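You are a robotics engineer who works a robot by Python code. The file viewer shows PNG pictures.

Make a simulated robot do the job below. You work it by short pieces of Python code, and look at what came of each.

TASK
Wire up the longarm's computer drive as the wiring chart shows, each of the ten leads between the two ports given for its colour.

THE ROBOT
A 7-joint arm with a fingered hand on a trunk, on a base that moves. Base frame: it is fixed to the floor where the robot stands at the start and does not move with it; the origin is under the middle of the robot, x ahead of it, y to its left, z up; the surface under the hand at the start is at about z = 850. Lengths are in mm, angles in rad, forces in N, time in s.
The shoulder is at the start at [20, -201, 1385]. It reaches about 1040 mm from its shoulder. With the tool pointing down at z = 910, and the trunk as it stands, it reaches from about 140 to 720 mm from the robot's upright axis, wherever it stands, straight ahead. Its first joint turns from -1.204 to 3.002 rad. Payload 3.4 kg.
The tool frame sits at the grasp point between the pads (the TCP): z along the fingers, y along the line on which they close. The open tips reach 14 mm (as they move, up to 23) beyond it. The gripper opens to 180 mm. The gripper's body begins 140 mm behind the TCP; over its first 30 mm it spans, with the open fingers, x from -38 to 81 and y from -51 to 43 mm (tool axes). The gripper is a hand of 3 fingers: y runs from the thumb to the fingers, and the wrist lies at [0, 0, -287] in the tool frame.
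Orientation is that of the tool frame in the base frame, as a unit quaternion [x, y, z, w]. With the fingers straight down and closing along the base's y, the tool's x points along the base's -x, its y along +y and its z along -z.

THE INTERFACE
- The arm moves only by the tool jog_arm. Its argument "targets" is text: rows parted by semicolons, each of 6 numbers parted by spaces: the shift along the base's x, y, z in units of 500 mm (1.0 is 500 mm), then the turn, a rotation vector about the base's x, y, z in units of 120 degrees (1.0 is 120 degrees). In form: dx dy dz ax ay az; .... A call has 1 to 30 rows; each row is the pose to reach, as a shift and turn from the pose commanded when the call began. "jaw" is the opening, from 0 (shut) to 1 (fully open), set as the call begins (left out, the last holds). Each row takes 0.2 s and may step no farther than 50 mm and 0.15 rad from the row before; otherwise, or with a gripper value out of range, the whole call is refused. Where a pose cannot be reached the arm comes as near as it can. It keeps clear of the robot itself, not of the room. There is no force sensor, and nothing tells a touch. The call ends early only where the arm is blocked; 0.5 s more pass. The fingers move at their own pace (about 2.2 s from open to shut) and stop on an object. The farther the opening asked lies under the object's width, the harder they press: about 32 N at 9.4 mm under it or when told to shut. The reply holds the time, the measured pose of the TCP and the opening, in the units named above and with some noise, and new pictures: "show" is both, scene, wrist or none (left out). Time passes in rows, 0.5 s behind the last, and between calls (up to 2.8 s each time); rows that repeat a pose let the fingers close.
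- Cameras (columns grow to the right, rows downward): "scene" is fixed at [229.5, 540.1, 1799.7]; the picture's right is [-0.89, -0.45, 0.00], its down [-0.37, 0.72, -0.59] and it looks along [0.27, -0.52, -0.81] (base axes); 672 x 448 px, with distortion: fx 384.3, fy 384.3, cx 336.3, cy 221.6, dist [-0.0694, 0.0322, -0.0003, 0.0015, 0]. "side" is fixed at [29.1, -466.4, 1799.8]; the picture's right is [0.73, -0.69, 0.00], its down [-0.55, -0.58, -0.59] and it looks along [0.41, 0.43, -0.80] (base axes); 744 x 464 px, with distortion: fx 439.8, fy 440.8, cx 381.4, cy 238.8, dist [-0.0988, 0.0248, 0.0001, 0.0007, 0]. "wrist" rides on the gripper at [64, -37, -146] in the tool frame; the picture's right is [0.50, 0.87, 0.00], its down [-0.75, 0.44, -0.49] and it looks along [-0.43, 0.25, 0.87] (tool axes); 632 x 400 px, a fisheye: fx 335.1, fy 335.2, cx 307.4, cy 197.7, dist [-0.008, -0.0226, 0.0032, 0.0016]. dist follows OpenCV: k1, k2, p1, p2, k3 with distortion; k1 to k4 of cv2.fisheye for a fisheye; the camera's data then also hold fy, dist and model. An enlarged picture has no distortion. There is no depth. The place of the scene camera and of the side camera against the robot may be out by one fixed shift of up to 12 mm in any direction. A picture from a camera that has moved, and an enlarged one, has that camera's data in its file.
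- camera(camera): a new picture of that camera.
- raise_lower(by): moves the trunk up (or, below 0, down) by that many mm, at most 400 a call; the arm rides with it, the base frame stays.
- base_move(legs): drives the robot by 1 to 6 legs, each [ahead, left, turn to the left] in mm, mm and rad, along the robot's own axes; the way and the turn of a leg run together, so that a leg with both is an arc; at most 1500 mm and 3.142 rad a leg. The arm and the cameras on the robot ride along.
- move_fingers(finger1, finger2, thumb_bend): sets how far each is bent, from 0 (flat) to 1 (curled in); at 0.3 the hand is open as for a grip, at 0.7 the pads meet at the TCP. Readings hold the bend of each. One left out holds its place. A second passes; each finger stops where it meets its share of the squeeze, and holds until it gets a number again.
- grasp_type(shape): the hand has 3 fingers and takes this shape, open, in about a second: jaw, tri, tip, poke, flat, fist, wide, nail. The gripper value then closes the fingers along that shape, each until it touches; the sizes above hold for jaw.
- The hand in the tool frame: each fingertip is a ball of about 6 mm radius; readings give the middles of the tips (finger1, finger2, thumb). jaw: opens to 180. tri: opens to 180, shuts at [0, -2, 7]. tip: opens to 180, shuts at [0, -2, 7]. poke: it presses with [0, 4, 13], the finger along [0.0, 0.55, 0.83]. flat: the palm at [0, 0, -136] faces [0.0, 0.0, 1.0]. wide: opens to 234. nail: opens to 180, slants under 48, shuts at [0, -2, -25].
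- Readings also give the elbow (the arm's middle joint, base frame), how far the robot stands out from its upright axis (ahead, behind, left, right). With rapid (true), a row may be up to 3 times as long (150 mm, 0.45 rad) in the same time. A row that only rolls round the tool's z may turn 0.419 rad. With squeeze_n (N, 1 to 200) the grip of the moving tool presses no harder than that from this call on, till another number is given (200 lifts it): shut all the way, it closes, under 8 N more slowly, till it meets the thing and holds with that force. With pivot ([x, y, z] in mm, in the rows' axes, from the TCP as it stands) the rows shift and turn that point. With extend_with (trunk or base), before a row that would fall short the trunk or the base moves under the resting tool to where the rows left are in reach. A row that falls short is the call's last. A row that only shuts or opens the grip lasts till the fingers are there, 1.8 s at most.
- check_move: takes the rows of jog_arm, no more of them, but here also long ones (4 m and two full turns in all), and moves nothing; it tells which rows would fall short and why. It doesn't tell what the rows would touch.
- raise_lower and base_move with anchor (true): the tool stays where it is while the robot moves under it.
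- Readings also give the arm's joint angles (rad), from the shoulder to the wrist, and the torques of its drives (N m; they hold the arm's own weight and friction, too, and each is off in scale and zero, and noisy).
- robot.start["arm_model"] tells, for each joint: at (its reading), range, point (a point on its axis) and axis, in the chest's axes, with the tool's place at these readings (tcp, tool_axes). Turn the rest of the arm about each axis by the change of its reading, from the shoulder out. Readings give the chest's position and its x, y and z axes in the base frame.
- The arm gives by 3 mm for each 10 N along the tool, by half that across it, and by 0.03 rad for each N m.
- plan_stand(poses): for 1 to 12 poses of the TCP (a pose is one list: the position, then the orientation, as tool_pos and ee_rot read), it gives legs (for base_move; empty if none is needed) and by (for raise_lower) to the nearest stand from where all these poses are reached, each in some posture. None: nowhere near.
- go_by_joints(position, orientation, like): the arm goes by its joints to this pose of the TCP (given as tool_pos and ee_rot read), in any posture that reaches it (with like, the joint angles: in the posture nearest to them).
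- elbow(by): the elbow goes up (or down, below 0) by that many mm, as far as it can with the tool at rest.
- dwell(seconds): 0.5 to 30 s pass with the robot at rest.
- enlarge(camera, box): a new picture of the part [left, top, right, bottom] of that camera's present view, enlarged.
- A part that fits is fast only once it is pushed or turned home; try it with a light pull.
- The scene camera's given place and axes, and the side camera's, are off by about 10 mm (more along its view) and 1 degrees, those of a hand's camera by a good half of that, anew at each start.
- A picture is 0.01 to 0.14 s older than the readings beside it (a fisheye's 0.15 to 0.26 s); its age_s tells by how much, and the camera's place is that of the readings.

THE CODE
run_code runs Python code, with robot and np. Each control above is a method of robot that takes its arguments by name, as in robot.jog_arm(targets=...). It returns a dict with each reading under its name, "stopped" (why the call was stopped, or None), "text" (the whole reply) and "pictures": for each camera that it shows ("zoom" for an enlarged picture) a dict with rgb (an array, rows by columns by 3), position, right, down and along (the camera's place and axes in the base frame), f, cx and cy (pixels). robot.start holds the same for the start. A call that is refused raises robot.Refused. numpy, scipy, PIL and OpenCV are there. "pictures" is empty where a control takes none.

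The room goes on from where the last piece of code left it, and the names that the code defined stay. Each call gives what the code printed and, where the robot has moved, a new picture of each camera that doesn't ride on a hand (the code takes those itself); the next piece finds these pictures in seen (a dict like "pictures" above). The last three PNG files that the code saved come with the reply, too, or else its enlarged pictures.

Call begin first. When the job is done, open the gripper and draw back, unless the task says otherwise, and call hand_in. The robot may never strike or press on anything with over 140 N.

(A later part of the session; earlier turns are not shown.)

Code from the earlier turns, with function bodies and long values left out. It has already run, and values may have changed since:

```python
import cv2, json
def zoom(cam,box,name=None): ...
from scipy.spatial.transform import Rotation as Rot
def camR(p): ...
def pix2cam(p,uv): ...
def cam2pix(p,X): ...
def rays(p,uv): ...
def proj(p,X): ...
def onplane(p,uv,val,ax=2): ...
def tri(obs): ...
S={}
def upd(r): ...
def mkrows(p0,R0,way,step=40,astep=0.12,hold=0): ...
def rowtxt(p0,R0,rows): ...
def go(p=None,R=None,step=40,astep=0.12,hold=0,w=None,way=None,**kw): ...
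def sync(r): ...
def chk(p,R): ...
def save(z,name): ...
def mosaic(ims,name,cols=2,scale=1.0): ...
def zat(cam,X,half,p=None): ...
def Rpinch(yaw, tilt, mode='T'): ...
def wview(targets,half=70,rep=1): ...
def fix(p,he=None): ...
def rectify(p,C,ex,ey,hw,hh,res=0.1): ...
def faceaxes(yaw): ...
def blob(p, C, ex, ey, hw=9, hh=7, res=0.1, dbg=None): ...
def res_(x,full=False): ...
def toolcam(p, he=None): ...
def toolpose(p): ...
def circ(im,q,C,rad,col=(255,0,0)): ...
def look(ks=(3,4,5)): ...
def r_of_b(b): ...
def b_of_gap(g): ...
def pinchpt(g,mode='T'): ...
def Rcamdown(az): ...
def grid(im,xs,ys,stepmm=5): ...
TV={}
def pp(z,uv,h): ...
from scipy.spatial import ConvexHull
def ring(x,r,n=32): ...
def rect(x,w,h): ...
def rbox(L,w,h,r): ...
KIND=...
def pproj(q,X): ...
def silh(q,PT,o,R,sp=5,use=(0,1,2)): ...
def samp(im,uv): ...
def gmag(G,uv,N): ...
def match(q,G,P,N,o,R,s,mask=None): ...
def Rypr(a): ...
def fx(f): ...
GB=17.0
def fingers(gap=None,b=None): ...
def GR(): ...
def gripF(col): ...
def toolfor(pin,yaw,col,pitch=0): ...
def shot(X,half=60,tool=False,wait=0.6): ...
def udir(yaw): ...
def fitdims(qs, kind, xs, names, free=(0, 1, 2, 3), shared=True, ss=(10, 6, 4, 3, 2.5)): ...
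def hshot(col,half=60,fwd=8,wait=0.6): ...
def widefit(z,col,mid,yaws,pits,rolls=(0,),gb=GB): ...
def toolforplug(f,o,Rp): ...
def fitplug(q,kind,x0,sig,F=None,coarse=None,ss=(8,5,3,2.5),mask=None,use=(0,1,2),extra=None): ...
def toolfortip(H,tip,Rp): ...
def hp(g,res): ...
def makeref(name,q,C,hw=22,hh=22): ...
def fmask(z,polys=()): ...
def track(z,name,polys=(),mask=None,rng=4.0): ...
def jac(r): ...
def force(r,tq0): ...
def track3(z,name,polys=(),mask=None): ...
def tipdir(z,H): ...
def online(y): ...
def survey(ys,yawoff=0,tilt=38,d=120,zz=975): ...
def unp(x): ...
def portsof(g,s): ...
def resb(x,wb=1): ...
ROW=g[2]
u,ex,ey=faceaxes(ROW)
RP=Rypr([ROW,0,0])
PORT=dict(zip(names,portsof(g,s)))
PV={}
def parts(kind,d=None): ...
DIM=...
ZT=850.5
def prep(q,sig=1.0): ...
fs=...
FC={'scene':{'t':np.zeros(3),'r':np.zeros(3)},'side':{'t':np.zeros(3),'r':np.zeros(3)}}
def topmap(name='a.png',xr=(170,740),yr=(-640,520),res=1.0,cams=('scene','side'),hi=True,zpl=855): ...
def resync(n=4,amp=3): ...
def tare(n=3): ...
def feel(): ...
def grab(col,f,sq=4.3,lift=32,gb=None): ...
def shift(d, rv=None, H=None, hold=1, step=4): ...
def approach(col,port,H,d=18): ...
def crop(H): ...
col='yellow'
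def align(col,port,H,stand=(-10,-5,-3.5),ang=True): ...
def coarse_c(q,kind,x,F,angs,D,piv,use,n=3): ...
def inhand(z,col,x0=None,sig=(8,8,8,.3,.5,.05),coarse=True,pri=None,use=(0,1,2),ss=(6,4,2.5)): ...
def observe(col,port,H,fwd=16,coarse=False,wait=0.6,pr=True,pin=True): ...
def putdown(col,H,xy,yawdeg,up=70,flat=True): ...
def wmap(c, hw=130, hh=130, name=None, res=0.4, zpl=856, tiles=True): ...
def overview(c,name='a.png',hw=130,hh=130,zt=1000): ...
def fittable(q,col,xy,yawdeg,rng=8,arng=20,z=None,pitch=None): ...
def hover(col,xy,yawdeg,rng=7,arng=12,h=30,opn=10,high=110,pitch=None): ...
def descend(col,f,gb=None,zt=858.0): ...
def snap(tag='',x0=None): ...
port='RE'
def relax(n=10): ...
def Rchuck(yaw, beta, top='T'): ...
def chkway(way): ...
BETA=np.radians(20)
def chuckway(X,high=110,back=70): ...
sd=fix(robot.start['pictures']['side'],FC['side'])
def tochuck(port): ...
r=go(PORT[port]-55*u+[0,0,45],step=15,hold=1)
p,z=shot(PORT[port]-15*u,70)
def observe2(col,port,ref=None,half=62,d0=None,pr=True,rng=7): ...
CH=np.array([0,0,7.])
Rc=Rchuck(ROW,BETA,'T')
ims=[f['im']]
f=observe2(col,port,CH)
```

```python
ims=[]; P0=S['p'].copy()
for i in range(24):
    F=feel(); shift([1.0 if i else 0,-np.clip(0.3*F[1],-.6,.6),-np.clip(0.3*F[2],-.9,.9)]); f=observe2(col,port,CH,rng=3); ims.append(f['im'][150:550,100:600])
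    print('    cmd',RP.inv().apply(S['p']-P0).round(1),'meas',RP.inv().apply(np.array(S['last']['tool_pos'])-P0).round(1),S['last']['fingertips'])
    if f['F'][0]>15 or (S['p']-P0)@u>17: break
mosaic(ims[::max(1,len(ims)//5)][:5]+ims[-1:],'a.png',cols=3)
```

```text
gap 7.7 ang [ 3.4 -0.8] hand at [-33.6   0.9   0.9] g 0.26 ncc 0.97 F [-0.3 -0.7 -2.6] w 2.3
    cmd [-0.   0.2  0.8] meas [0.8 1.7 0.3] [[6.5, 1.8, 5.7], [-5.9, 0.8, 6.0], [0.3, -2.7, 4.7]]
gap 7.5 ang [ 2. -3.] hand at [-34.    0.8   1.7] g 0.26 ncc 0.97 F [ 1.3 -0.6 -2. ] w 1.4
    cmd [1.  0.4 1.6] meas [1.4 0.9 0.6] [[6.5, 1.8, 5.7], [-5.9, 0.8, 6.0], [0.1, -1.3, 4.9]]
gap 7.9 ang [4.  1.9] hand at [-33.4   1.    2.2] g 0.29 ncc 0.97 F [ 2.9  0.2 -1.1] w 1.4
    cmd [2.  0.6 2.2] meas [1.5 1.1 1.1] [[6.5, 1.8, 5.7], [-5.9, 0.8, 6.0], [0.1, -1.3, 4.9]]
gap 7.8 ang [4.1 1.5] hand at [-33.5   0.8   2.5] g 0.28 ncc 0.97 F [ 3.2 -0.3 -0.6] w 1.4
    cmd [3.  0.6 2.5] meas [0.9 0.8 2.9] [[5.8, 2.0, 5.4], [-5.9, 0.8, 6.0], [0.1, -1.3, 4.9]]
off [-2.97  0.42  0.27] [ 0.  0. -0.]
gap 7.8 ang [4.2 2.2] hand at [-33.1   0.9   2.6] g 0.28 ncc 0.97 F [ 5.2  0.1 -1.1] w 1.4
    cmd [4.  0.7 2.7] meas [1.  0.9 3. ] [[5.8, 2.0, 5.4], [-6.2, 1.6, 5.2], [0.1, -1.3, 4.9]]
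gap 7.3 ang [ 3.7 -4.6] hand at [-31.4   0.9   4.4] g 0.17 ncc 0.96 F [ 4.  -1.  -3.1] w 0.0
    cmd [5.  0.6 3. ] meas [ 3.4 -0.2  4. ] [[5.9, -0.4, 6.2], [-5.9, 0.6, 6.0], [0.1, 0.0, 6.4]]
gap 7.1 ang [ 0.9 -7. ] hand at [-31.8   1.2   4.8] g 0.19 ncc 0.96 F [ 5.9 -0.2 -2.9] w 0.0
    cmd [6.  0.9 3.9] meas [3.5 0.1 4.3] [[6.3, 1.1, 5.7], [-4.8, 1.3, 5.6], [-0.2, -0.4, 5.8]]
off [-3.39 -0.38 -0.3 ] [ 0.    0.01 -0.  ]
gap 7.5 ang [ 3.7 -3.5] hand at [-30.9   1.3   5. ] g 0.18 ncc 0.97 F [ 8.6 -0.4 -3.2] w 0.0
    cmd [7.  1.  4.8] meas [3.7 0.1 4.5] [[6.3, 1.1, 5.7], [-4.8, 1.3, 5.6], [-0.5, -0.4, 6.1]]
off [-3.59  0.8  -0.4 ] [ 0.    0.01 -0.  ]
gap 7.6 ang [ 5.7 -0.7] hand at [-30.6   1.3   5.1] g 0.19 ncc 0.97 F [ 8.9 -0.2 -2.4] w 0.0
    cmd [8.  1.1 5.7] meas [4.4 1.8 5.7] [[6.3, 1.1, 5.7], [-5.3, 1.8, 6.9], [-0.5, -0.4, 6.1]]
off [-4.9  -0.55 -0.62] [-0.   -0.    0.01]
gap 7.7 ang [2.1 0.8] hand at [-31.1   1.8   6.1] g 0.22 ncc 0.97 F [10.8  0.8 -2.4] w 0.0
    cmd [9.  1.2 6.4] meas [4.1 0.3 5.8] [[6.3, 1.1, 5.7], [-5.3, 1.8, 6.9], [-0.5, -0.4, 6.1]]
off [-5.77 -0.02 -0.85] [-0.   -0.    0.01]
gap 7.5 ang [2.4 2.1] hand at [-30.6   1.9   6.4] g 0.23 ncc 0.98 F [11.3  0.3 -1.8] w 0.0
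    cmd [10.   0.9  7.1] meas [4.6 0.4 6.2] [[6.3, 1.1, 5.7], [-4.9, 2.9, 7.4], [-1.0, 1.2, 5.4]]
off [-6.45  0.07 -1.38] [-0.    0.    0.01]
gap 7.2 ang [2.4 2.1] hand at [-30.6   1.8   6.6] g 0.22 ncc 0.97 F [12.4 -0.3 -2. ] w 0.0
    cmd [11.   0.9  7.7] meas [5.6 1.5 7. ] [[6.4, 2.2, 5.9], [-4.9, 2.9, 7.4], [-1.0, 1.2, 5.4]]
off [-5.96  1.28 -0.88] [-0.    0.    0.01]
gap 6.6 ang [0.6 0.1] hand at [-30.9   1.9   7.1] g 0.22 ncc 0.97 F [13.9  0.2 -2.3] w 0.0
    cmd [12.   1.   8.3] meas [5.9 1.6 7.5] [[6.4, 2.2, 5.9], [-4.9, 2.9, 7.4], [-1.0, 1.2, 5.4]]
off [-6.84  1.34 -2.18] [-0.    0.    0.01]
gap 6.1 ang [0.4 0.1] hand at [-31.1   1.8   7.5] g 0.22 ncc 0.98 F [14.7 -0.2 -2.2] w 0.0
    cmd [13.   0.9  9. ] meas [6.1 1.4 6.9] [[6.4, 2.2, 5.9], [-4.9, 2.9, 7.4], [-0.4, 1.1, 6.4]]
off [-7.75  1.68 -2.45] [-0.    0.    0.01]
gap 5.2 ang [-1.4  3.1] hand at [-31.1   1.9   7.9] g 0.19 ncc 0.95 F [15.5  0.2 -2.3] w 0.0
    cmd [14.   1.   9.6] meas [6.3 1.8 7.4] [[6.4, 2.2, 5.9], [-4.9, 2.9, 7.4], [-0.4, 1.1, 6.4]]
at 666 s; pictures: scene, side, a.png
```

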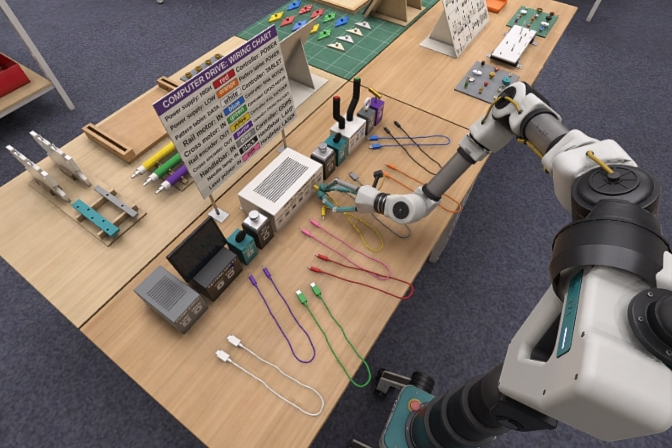

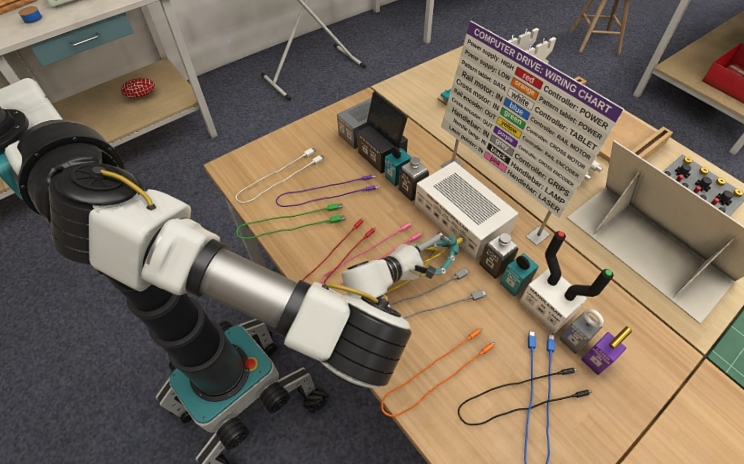

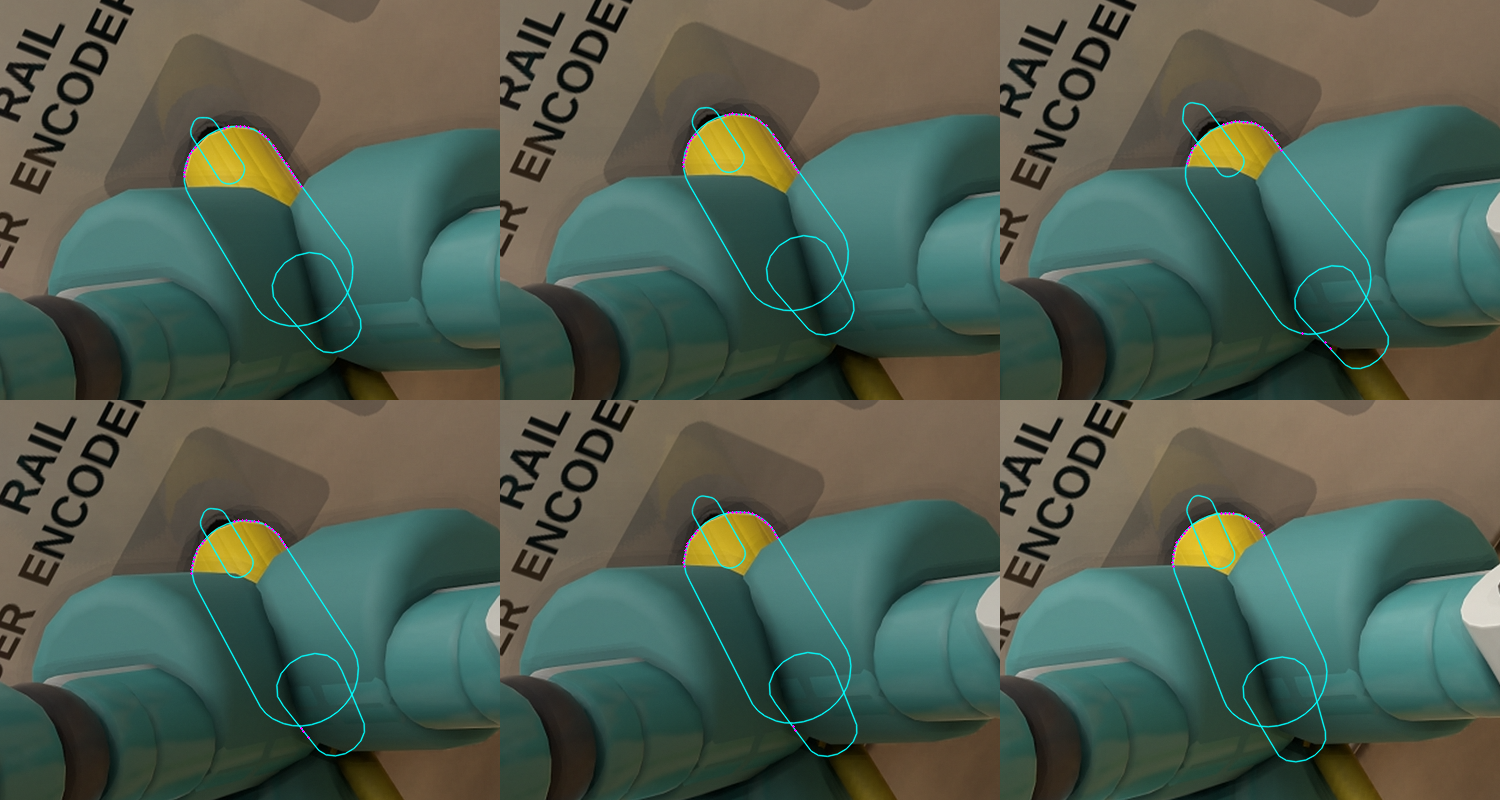

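```python
QUIET=True
def go(p=None,R=None,step=40,astep=0.12,hold=0,w=None,way=None,**kw):
    if way is None: way=[(S['p'] if p is None else p,S['R'] if R is None else R)]
    rows=mkrows(S['p'],S['R'],way,step,astep,hold)
    if w is not None: kw['jaw']=float(np.clip(w/180,0,1))
    while rows:
        ch,rows=rows[:30],rows[30:]
        r=upd(robot.jog_arm(targets=rowtxt(S['p'],S['R'],ch),**kw))
        kw.pop('jaw',None)
        if r['stopped']:
            print('STOPPED',r['stopped'],r['text'][:300]); sync(r); raise Exception('stopped')
        S['p'],S['R']=ch[-1]
    e=np.array(r['tool_pos'])-S['p']; ea=(Rot.from_quat(r['ee_rot'])*S['R'].inv()).as_rotvec()
    if np.linalg.norm(e)>14 or np.linalg.norm(ea)>0.04: print('off',e,ea)
    return r
ims=[]
for i in range(16):
    shift([1.2,0,0]); f=observe2(col,port,CH,rng=3); ims.append(f['im'][150:550,100:600])
    print('    cmd',RP.inv().apply(S['p']-P0).round(1),'meas',RP.inv().apply(np.array(S['last']['tool_pos'])-P0).round(1))
    if f['F'][0]>28 or f['pin'][0]>-25: break
mosaic(ims[::max(1,len(ims)//5)][:5]+ims[-1:],'a.png',cols=3)
```

```text
gap 0.8 ang [-1.8  4. ] hand at [-31.8   1.7   8.6] g 0.16 ncc 0.97 F [10.2 -0.1 -1.6] w 0.0
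    cmd [15.2  1.   9.6] meas [10.7  1.6  7.8]
gap 0.8 ang [-1.7  4.2] hand at [-31.7   1.8   8.6] g 0.19 ncc 0.97 F [13.5 -0.3 -2.9] w 0.0
    cmd [16.4  1.   9.6] meas [10.7  1.7  7.8]
gap 0.6 ang [-1.5  1.5] hand at [-31.9   1.8   8.5] g 0.17 ncc 0.97 F [15.2  0.1 -3.1] w 0.0
    cmd [17.6  1.   9.6] meas [10.8  1.7  7.8]
gap 0.9 ang [1.9 4.2] hand at [-31.    1.8   8.8] g 0.18 ncc 0.97 F [15.8 -0.  -2.2] w 0.0
    cmd [18.8  1.   9.6] meas [10.6  0.4  9.5]
gap 0.0 ang [-3.1 -3.4] hand at [-31.8   1.9   8.7] g 0.17 ncc 0.97 F [18.7  0.6 -3.4] w 0.0
    cmd [20.   1.   9.6] meas [10.6  0.5  9.4]
gap 0.4 ang [-2.6  1.7] hand at [-31.3   2.    8.9] g 0.17 ncc 0.98 F [20.   0.2 -3.2] w 0.0
    cmd [21.2  1.   9.6] meas [10.9  0.5  9.7]
gap 0.7 ang [1.7 3.8] hand at [-30.8   1.7   8.7] g 0.20 ncc 0.97 F [21.4 -0.3 -3.8] w 0.0
    cmd [22.4  1.   9.6] meas [10.9  0.3  9.5]
gap 0.5 ang [-0.7  3.6] hand at [-30.9   1.7   8.7] g 0.18 ncc 0.98 F [23.4 -0.1 -4.6] w 0.0
    cmd [23.6  1.   9.6] meas [11.   0.3  9.4]
gap 0.3 ang [-0.7 -0.7] hand at [-31.    1.7   8.5] g 0.19 ncc 0.97 F [25.2 -0.2 -4.9] w 0.0
    cmd [24.8  1.   9.6] meas [11.5  0.9  9.1]
off [-14.18   1.76  -0.25] [-0.    0.01  0.  ]
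gap 0.4 ang [-0.3  1.1] hand at [-30.6   2.    8.9] g 0.19 ncc 0.98 F [26.5  0.6 -4.3] w 0.0
    cmd [26.   1.   9.6] meas [11.8  1.3  9.6]
off [-15.17   1.98  -0.15] [-0.    0.01  0.  ]
gap 0.4 ang [-0.6  1. ] hand at [-30.5   2.    8.8] g 0.17 ncc 0.98 F [28.4  0.7 -5. ] w 0.0
    cmd [27.2  1.   9.6] meas [11.9  1.3  9.4]
at 679 s; pictures: scene, side, a.png
```

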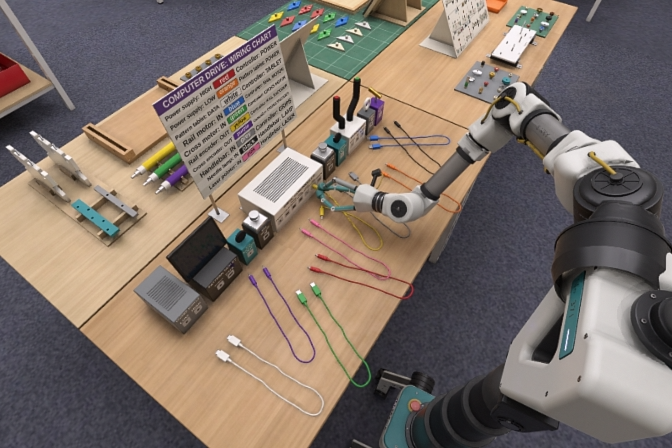

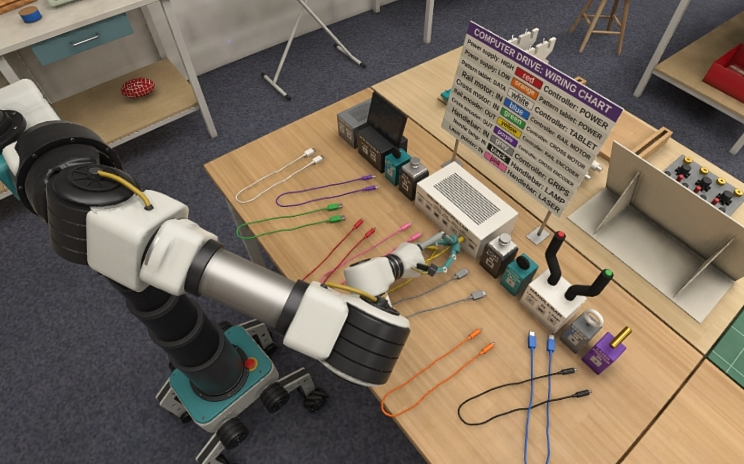

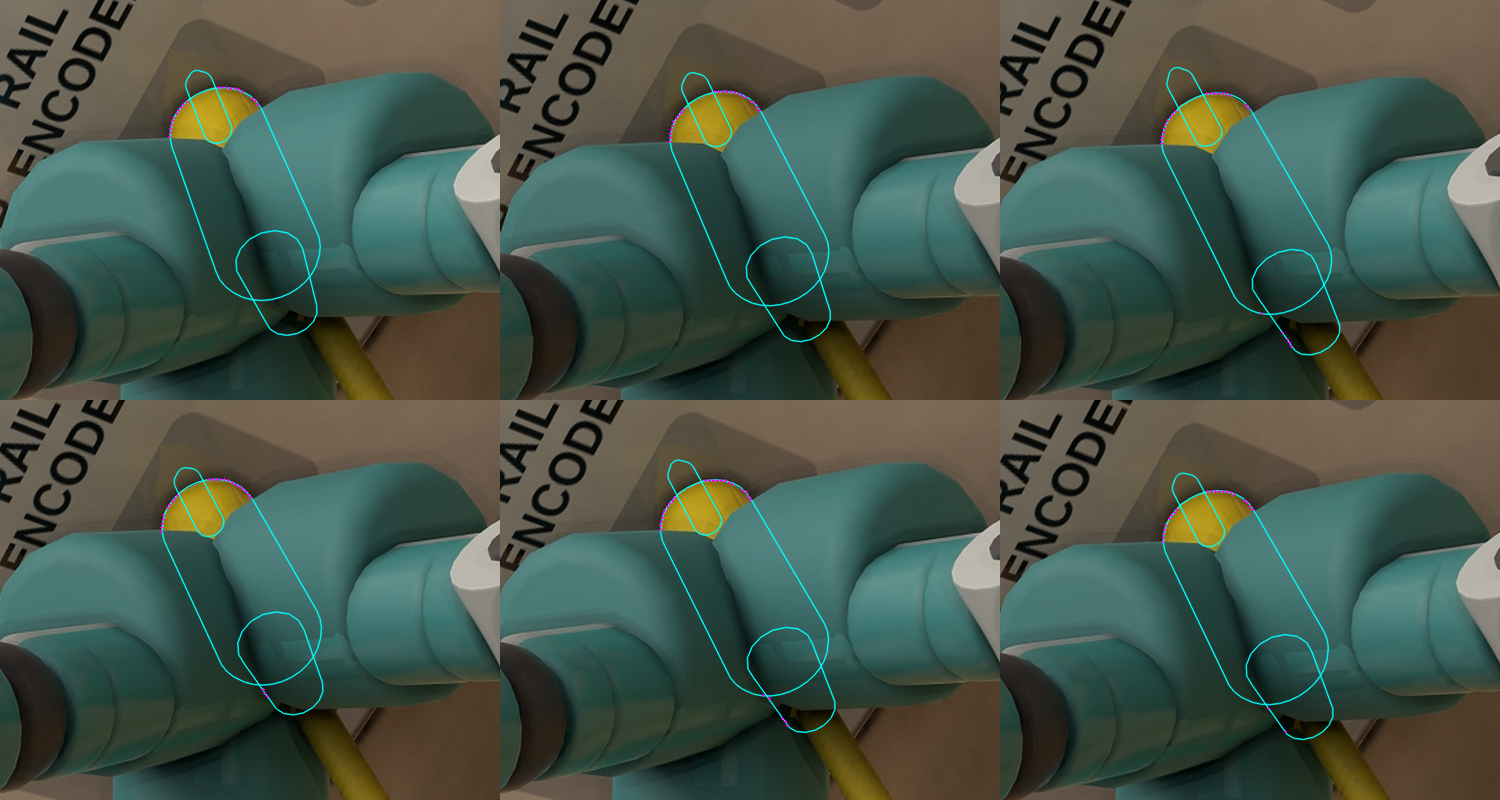

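```python
shift([-16,0,0],step=3); print(feel()); go(w=34,hold=6); shift([-8,0,-4]); f=observe2(col,port,CH,rng=3)
ims=[f['im']]; shift([-10,0,30],step=10)
ims+=[zat('scene',PORT[port]-15*u,36),zat('side',PORT[port]-15*u,38)]
mosaic(ims,'a.png',cols=3,scale=0.7)
```

```text
[ 4.02 -1.02 -0.34]
gap -0.1 ang [-0.1 -0.6] hand at [-39.    1.3   5.3] g 0.91 ncc 0.98 F [ 0.9 -0.  -0.2] w 33.2
at 686 s; pictures: scene, side, a.png
```

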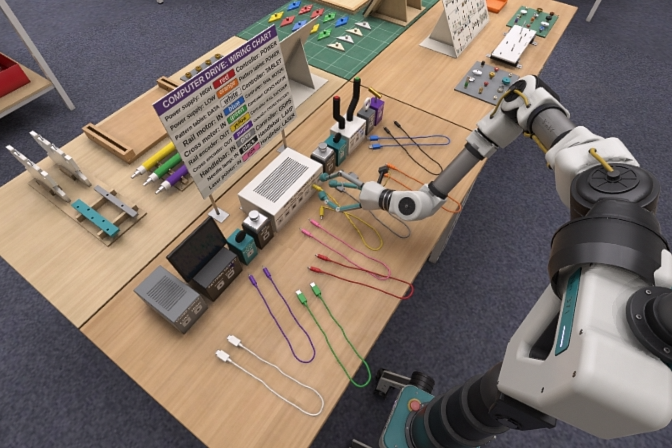

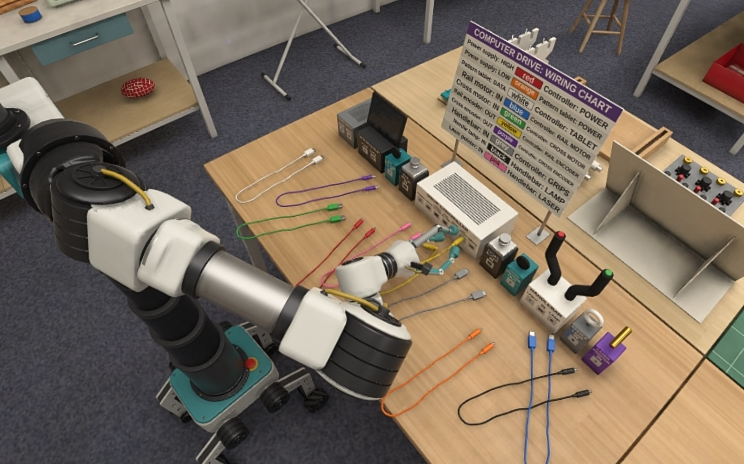

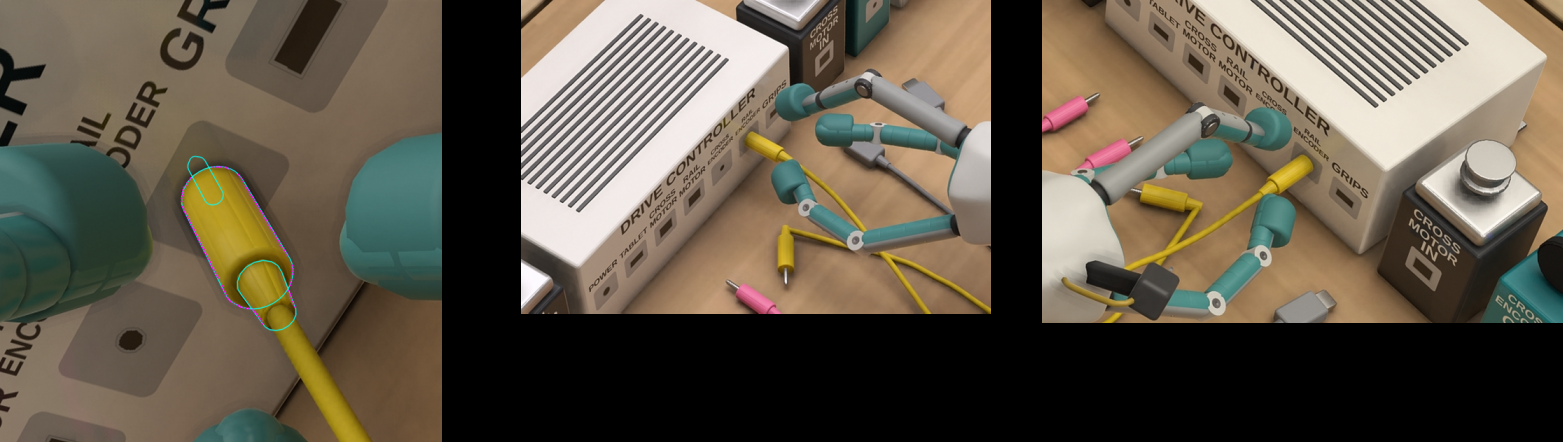

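```python
DONE={'RE':'yellow'}
def fromchuck(port):
    way=chuckway(PORT[port])[:4][::-1]
    go(np.r_[S['p'][:2],way[0][0][2]],step=25); go(way=way,astep=0.14)
    fingers(b=0.55); robot.move_fingers(thumb_bend=1.0); upd(robot.dwell(seconds=0.8)); go(hold=1,squeeze_n=14)
def grab(col,f,sq=6.0,lift=32,gb=None,zt=858.8):
    global ims
    descend(col,f,gb,zt); tare(2); fingers(gap=DIM[KIND[col]]['w']-sq); robot.dwell(seconds=0.6)
    go(S['p']+[0,0,6],step=2); r=go(S['p']+[0,0,lift-6],step=6,hold=2)
    p,z=hshot(col); H=inhand(z,col,[(gb or GB)-1.5,0,-1.5,0,f['x'][4],0]); print('held',fx(H),np.round(H['at'],1),r['fingertips'][:2]); H['full']=p
    return H
fromchuck(port)
col='grey'; f=hover(col,(603,-183),-8); assert f['good']>0.45
H=grab(col,f,gb=19); mosaic([f['im'],H['im']],'a.png',scale=0.8)
```

```text
hover [ 603.21 -182.88  856.5 ] ypr [-12.16   0.06   0.01] good 0.69 rms 0.42 sync [0.27 0.07 0.36] elbow [140.9, -300.8, 1303.7]
held [17.13  0.31 -2.29] ypr [-2.27  1.81  0.35] good 0.36 rms 0.37 [ 1.  -1.7] [[13.1, 6.8, 7.2], [-13.9, 6.7, 7.2]]
at 713 s; pictures: scene, side, a.png
```

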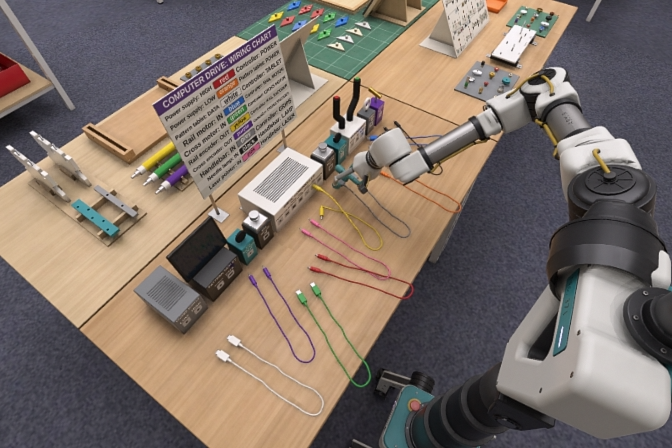

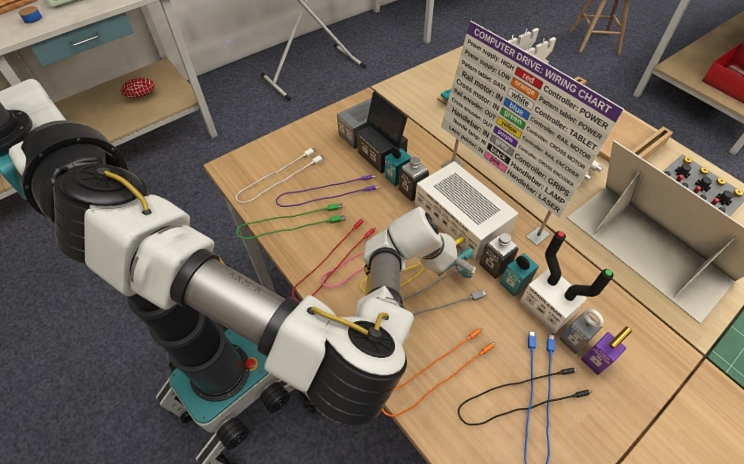

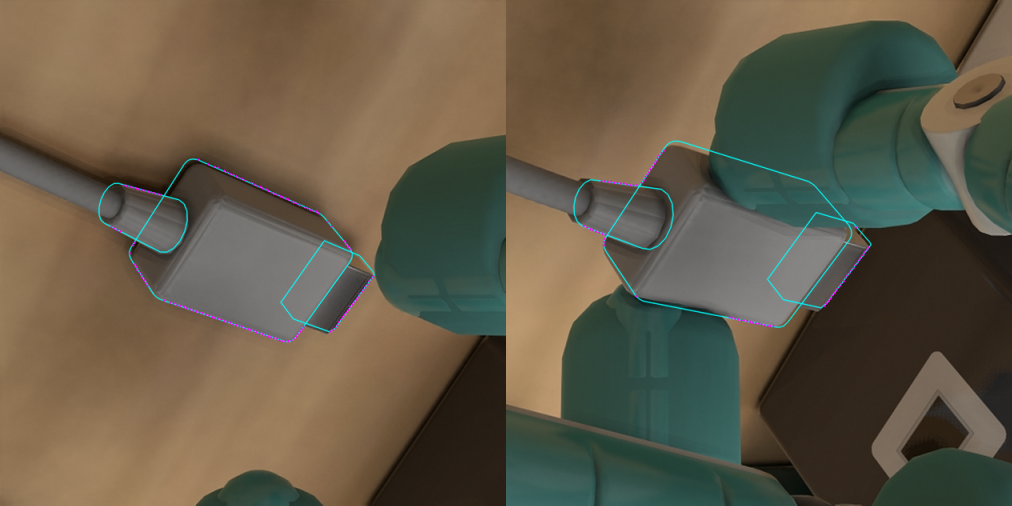

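```python
def silh(q,PT,o,R,sp=5,use=(0,1,2)):
    polys=[];H=[]; cx=R.inv().apply(q['position']-o)[0]
    for V in PT:
        uv=pproj(q,o+R.apply(V)); h=ConvexHull(uv).vertices; H.append((V[h],uv[h])); polys.append(uv[h].astype(np.float32))
    P=[];N=[];I=[]
    for k in use:
        V,uv=H[k]; V2=np.roll(V,-1,0); e=np.roll(uv,-1,0)-uv; ln=np.linalg.norm(e,axis=1); cs=np.r_[0,np.cumsum(ln)]
        oth=[j for j in range(len(PT)) if j!=k and not (k==0 and j==1 and cx<0) and not (k==1 and j==0 and cx>0)]
        for s in np.arange(sp/2,cs[-1],sp):
            i=min(np.searchsorted(cs,s)-1,len(ln)-1); t=(s-cs[i])/ln[i]; x=uv[i]+t*e[i]
            if any(cv2.pointPolygonTest(polys[j],(float(x[0]),float(x[1])),True)>-2 for j in oth): continue
            X=V[i]+t*(V2[i]-V[i])
            if k==2 and X[0]<PT[2][:,0].min()+0.3: continue
            P.append(X); N.append([e[i,1]/ln[i],-e[i,0]/ln[i]]); I.append(k)
    return np.array(P),np.array(N),np.array(I),polys
Fo,FR=gripF(col)
p,z=shot(Fo+FR.apply([4,0,0]),36,True); GH=[z]
a=np.clip(255*(z['rgb']/255.*1.5)**0.8,0,255).astype(np.uint8)
h=inhand(z,col,H['x']); print(fx(h))
dd,X,im=fitdims([fix(zz) for zz in PV['grey'][:1]]+[fix(PV['grey'][2]),fix(PV['grey'][3]),fix(TV['grey'][1])],'usba',[fs[0]['x'],fs[2]['x'],fs[3]['x'],fs[4]['x']],['L','w','h','l','rr'],free=(0,1,3),ss=(4,3,2.5))
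print({k:round(float(v),2) for k,v in dd.items()})
mosaic([a,h['im']],'a.png',scale=1.2)
```

```text
[16.19  0.49 -1.76] ypr [-2.18 -0.45  0.48] good 0.38 rms 0.29
{'w': 17.76, 'h': 12.04, 'l': 9.03, 'pw': 11.92, 'ph': 4.4, 'c': 1.2, 'cw': 0.6, 'rr': 1.75, 'L': 27.59, 'r1': 3.8, 'r2': 2.8, 'rl': 10.0}
at 714 s; pictures: scene, side, a.png
```

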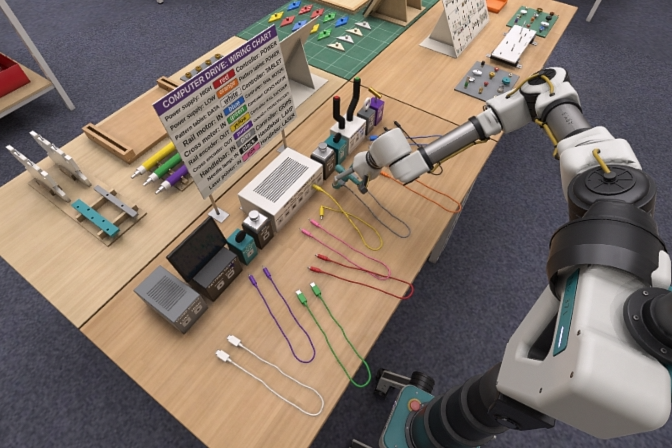

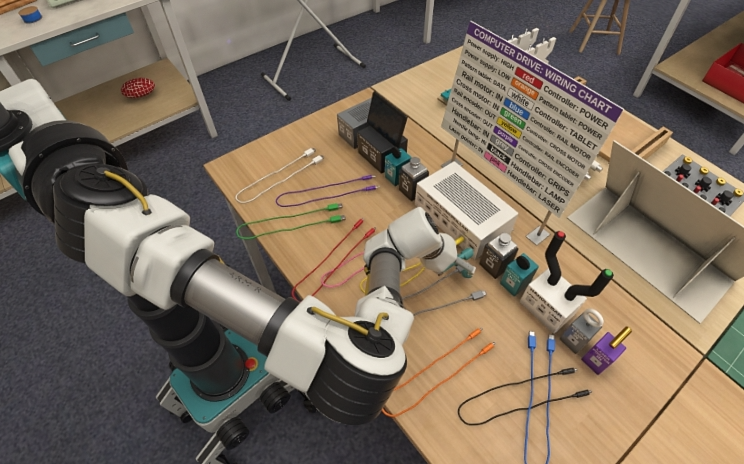

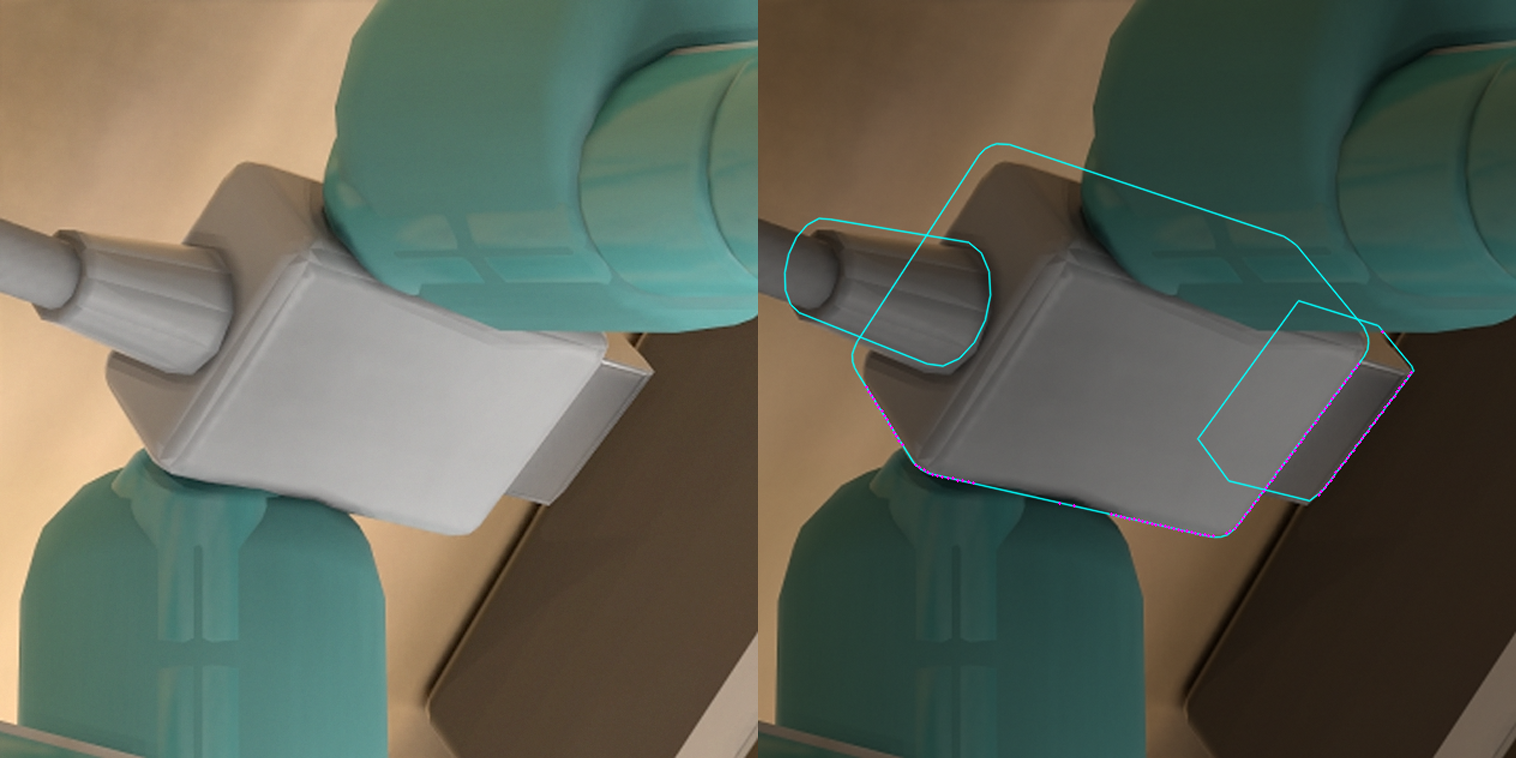

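```python
q=toolcam(z); q2=dict(q); q2['position']=FR.inv().apply(q['position']-Fo); q2['right'],q2['down'],q2['along']=(FR.inv().as_matrix()@camR(q)).T
old=dict(DIM['usba']); out=[]
for (w_,h_) in [(17,11),(17,12),(16.5,11.5),(17.4,10.5)]:
    DIM['usba'].update(w=w_,h=h_,L=27.8,rr=1.5)
    dd,X,im=fitdims([q2],'usba',[[17.5,0.0,-2.2,-0.04,0,0]],['w','h','l','rr','pw'],free=(0,1,2,3,4,5),ss=(16,10,6,4,3,2.5))
    print({k:round(float(v),2) for k,v in dd.items()},X[0][:3],np.degrees(X[0][3:])); out.append(im[0])
mosaic(out[:2],'a.png',scale=1.2)
```

```text
{'w': 18.33, 'h': 11.21, 'l': 7.94, 'pw': 12.57, 'ph': 4.4, 'c': 1.2, 'cw': 0.6, 'rr': 1.9, 'L': 27.8, 'r1': 3.8, 'r2': 2.8, 'rl': 10.0} [21.36 -2.02 -5.34] [-0.34 -3.38  2.4 ]
{'w': 18.29, 'h': 11.22, 'l': 8.01, 'pw': 12.55, 'ph': 4.4, 'c': 1.2, 'cw': 0.6, 'rr': 1.85, 'L': 27.8, 'r1': 3.8, 'r2': 2.8, 'rl': 10.0} [21.4  -2.06 -5.43] [-0.42 -3.22  2.36]
{'w': 18.21, 'h': 11.17, 'l': 8.03, 'pw': 12.53, 'ph': 4.4, 'c': 1.2, 'cw': 0.6, 'rr': 1.89, 'L': 27.8, 'r1': 3.8, 'r2': 2.8, 'rl': 10.0} [20.77 -1.73 -4.87] [-0.61 -2.79  2.22]
{'w': 18.29, 'h': 11.23, 'l': 8.01, 'pw': 12.55, 'ph': 4.4, 'c': 1.2, 'cw': 0.6, 'rr': 1.85, 'L': 27.8, 'r1': 3.8, 'r2': 2.8, 'rl': 10.0} [21.5  -2.11 -5.51] [-0.41 -3.26  2.33]
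at 714 s; pictures: a.png
```

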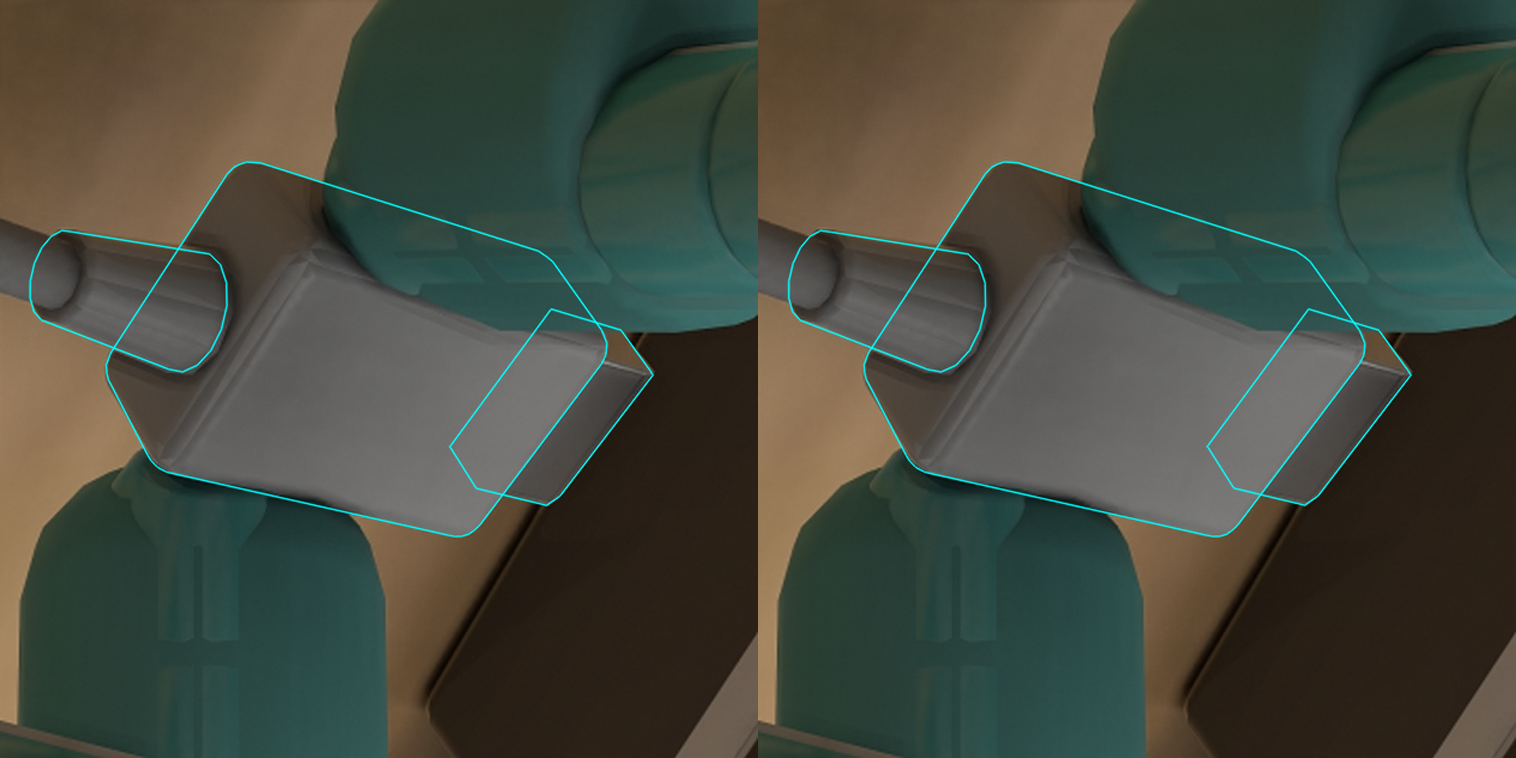

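```python
DIM['usba'].update(w=17.4,h=11,L=28,rr=1.7,l=9.1,pw=11.9,ph=4.5)
qt=fix(TV['grey'][1]); LW=0.5
for nm in (['L','w','l','pw','rr'],):
    dd,X,im1=fitdims([qt,qt],'usba',[[593,-198,856,-0.315,0,0],[579.0,-238.8,856,-0.42,0,0]],nm,free=(0,1,3),ss=(10,6,4,3,2.5))
    print({k:round(float(v),2) for k,v in dd.items()},X)
for y in (-1.5,-0.75,0):
    dd,X,im=fitdims([q2],'usba',[[18.5-2*y,y-0.5,-3+1.6*y,-0.03,0,0]],['L','w','h','l','rr','pw'],free=(0,2,3),ss=(16,10,6,4,3,2.5))
    print({k:round(float(v),2) for k,v in dd.items()},X[0][:3],np.degrees(X[0][3:]))
LW=0.6
mosaic([cv2.resize(im1[0][120:300,200:490],None,fx=2.6,fy=2.6,interpolation=cv2.INTER_CUBIC),cv2.resize(qt['rgb'][120:300,200:490],None,fx=2.6,fy=2.6,interpolation=cv2.INTER_CUBIC),im[0]],'a.png')
```

```text
{'w': 17.41, 'h': 11.0, 'l': 8.97, 'pw': 11.14, 'ph': 4.5, 'c': 1.2, 'cw': 0.6, 'rr': 1.74, 'L': 27.81, 'r1': 3.8, 'r2': 2.8, 'rl': 10.0} [array([ 592.78, -197.19,  856.  ,   -0.32,    0.  ,    0.  ]), array([ 577.95, -239.84,  856.  ,   -0.42,    0.  ,    0.  ])]
{'w': 18.27, 'h': 11.26, 'l': 8.61, 'pw': 12.47, 'ph': 4.5, 'c': 1.2, 'cw': 0.6, 'rr': 2.07, 'L': 28.66, 'r1': 3.8, 'r2': 2.8, 'rl': 10.0} [21.15 -2.   -5.39] [-2.02  0.    0.  ]
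{'w': 18.04, 'h': 11.09, 'l': 8.51, 'pw': 12.33, 'ph': 4.5, 'c': 1.2, 'cw': 0.6, 'rr': 1.99, 'L': 28.31, 'r1': 3.8, 'r2': 2.8, 'rl': 10.0} [19.69 -1.25 -4.11] [-1.97  0.    0.  ]
{'w': 17.9, 'h': 11.09, 'l': 8.4, 'pw': 12.19, 'ph': 4.5, 'c': 1.2, 'cw': 0.6, 'rr': 2.05, 'L': 27.97, 'r1': 3.8, 'r2': 2.8, 'rl': 10.0} [18.2  -0.5  -2.82] [-1.86  0.    0.  ]
at 714 s; pictures: a.png
```

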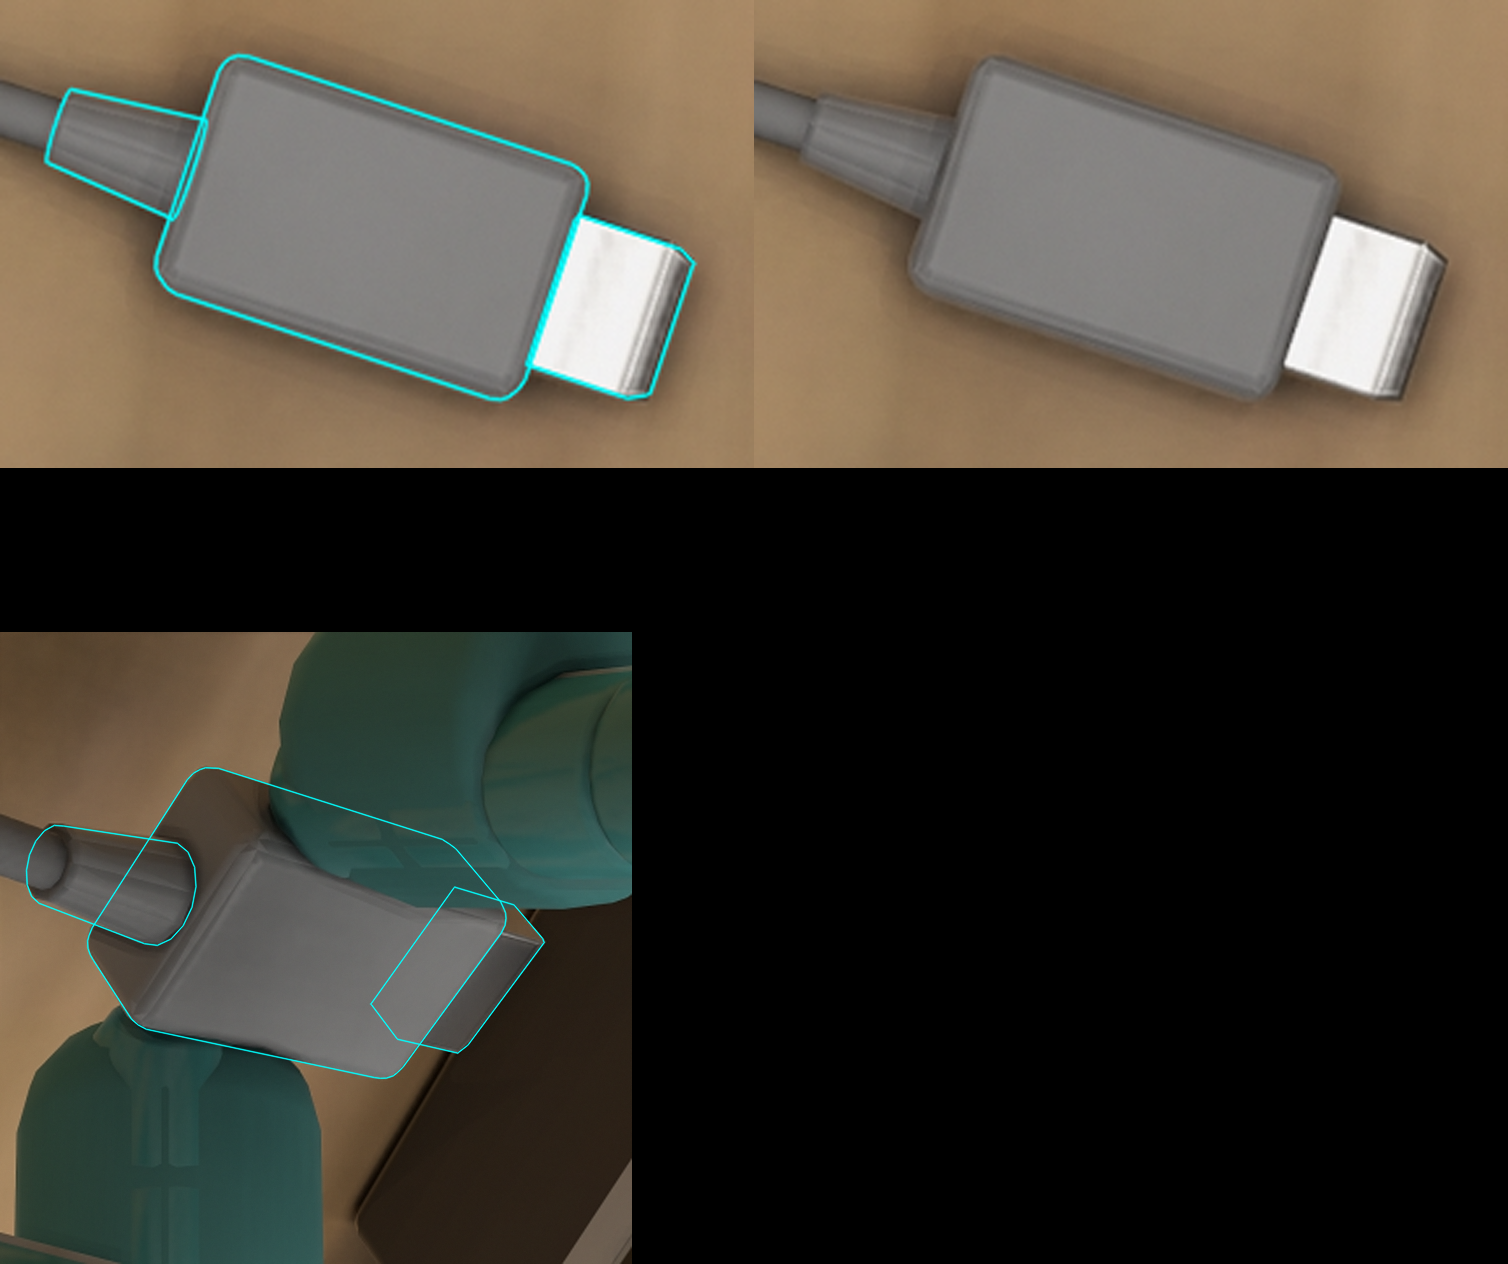

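```python
DIM['usba'].update(w=17.85,h=11.05,L=28,rr=2.0,l=9.05,pw=12,ph=4.5,c=1.7,cw=1.1)
def fittable(q,col,xy,yawdeg,rng=8,arng=20,z=None,pitch=None):
    k=KIND[col]; g=np.arange(-rng,rng+.1,1.0); D=np.array([[a,b,0] for a in g for b in g]); F=(np.zeros(3),Rot.identity())
    x0=np.array([xy[0],xy[1],z or ZT+DIM[k]['h']/2,np.radians(yawdeg),0,0]); pits=[0] if pitch is None else pitch
    st=coarse_c(q,k,x0,F,[np.radians([a,b,0]) for a in np.arange(-arng,arng+.1,4) for b in pits],D,0,(0,1,2),n=3)
    fs=[fitplug(q,k,x,[20,20,0.05,1,0.005 if pitch is None else 0.2,0.005],ss=(6,4,2.5)) for x in st]
    return max(fs,key=lambda f:f['good'])
PRI0=(0.0,-2.0,0.7,1.2)
def align(col,port,H,stand=(-10,-5,-3.0),ang=True):
    H['pri']=PRI0; H,e,a=observe(col,port,H,coarse=True); ats=[H['at']]
    for k,s in enumerate(stand):
        rv=np.radians([0,-a[1],-a[0]]) if (ang and max(abs(a[0]),abs(a[1]))>1.0 and k<2) else None
        shift([s-e[0],-e[1],-e[2]],rv,H)
        if k==len(stand)-1 or k==2: m=np.mean(ats,0); H['pri']=(m[0],m[1],0.4,0.15)
        H,e,a=observe(col,port,H); ats.append(H['at'])
    return H,e,a
p,z=hshot(col); H=inhand(z,col,[18.2,-0.5,-2.8,-0.03,0,0],pri=PRI0); print(fx(H),H['at'])
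port='GRIPS'; P,R=approach(col,port,H); go(P,R,step=12,astep=0.08,hold=1); tare(2)
H,e,a=align(col,port,H); ims=[crop(H)]; tare(3)
assert H['good']>0.4 and np.hypot(e[1],e[2])<1.2
h0=H['x'][0]
for i in range(22):
    shift([1.0,-0.5*e[1]*(e[0]<-1),-0.5*e[2]*(e[0]<-1)]); H,e,a=observe(col,port,H,pin=e[0]<-1.5); ims.append(crop(H))
    if H['F'][0]>7 or abs(a[0])>6 or H['x'][0]<h0-5: break
mosaic(ims[:1]+ims[3:][::max(1,(len(ims)-3)//4)][:4]+ims[-1:],'a.png',cols=3)
```

```text
[18.18 -0.57 -2.87] ypr [-2.17 -0.06  0.42] good 0.69 rms 0.40 (np.float64(0.1163649478995944), np.float64(-2.889041062162379))
e [-18.37  -0.86  -0.33] ang [-0.4 -0.2  0.4] hand 18.4 [ 0.  -3.1] [-2.4 -0.1] g 0.66 ncc 0.83 F [ 0.1  0.1 -0.2]
e [-9.2   0.45 -0.54] ang [-0.3 -0.1  0.4] hand 18.5 [-0.1 -3.2] [-2.3  0. ] g 0.65 ncc 0.83 F [ 0.6  0.2 -0.5]
e [-4.99 -0.64  0.12] ang [-0.6 -0.1  0.5] hand 18.5 [-0.1 -3.2] [-2.4 -0. ] g 0.65 ncc 0.84 F [-0.2  0.2  0.2]
e [-2.76  0.51 -0.46] ang [-0.6 -0.1  0.3] hand 18.5 [-0.1 -3.2] [-2.5  0.1] g 0.62 ncc 0.83 F [0.3 0.  0.1]
e [-1.86  0.18  0.41] ang [-0.5 -0.2  0.5] hand 18.5 [-0.1 -3.2] [-2.5 -0.1] g 0.61 ncc 0.83 F [-0.2  0.2  0.2]
e [-1.2   0.09 -0.27] ang [-0.6 -0.2  0.5] hand 18.5 [-0.1 -3.2] [-2.5 -0.1] g 0.64 ncc 0.84 F [ 0.3  0.1 -0.4]
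e [-0.56 -0.06  0.15] ang [-0.7 -0.1  0.4] hand 18.5 [-0.1 -3.2] [-2.7  0.1] g 0.53 ncc 0.84 F [ 0.4  0.1 -0.4]
e [0.03 0.38 0.08] ang [0.1 0.1 0.8] hand 17.9 [ 0.1 -3.2] [-1.8  0.2] g 0.57 ncc 0.85 F [-0.4 -0.1  0.7]
e [0.25 0.37 0.24] ang [-0.5  0.9  0.8] hand 17.0 [ 0.2 -3.2] [-2.5  1. ] g 0.57 ncc 0.86 F [ 1.5  0.2 -0.5]
e [0.44 0.31 0.19] ang [-0.5 -0.1  0.8] hand 16.8 [ 0.2 -3.2] [-2.5  0. ] g 0.56 ncc 0.86 F [ 1.7 -0.1 -0.2]
e [0.79 0.36 0.22] ang [-1.   0.   0.9] hand 16.1 [ 0.3 -3.2] [-2.9  0.1] g 0.57 ncc 0.87 F [1.3 0.1 0.9]
e [1.08 0.36 0.3 ] ang [-1.6 -0.2  0.8] hand 15.5 [ 0.3 -3.2] [-3.6  0. ] g 0.57 ncc 0.87 F [ 1.8 -0.3  0.9]
e [1.21 0.43 0.33] ang [-1.8  0.2  0.8] hand 15.0 [ 0.4 -3.2] [-3.8  0.3] g 0.57 ncc 0.85 F [2.9 0.  0.2]
e [1.47 0.45 0.35] ang [-0.3 -0.7  0.8] hand 14.4 [ 0.5 -3.2] [-2.2 -0.6] g 0.60 ncc 0.87 F [ 3.6 -0.2  0.2]
e [1.6  0.5  0.45] ang [-1.3  0.5  1. ] hand 13.5 [ 0.5 -3.2] [-3.2  0.6] g 0.60 ncc 0.89 F [3.6 0.  0.3]
at 735 s; pictures: scene, side, a.png
```

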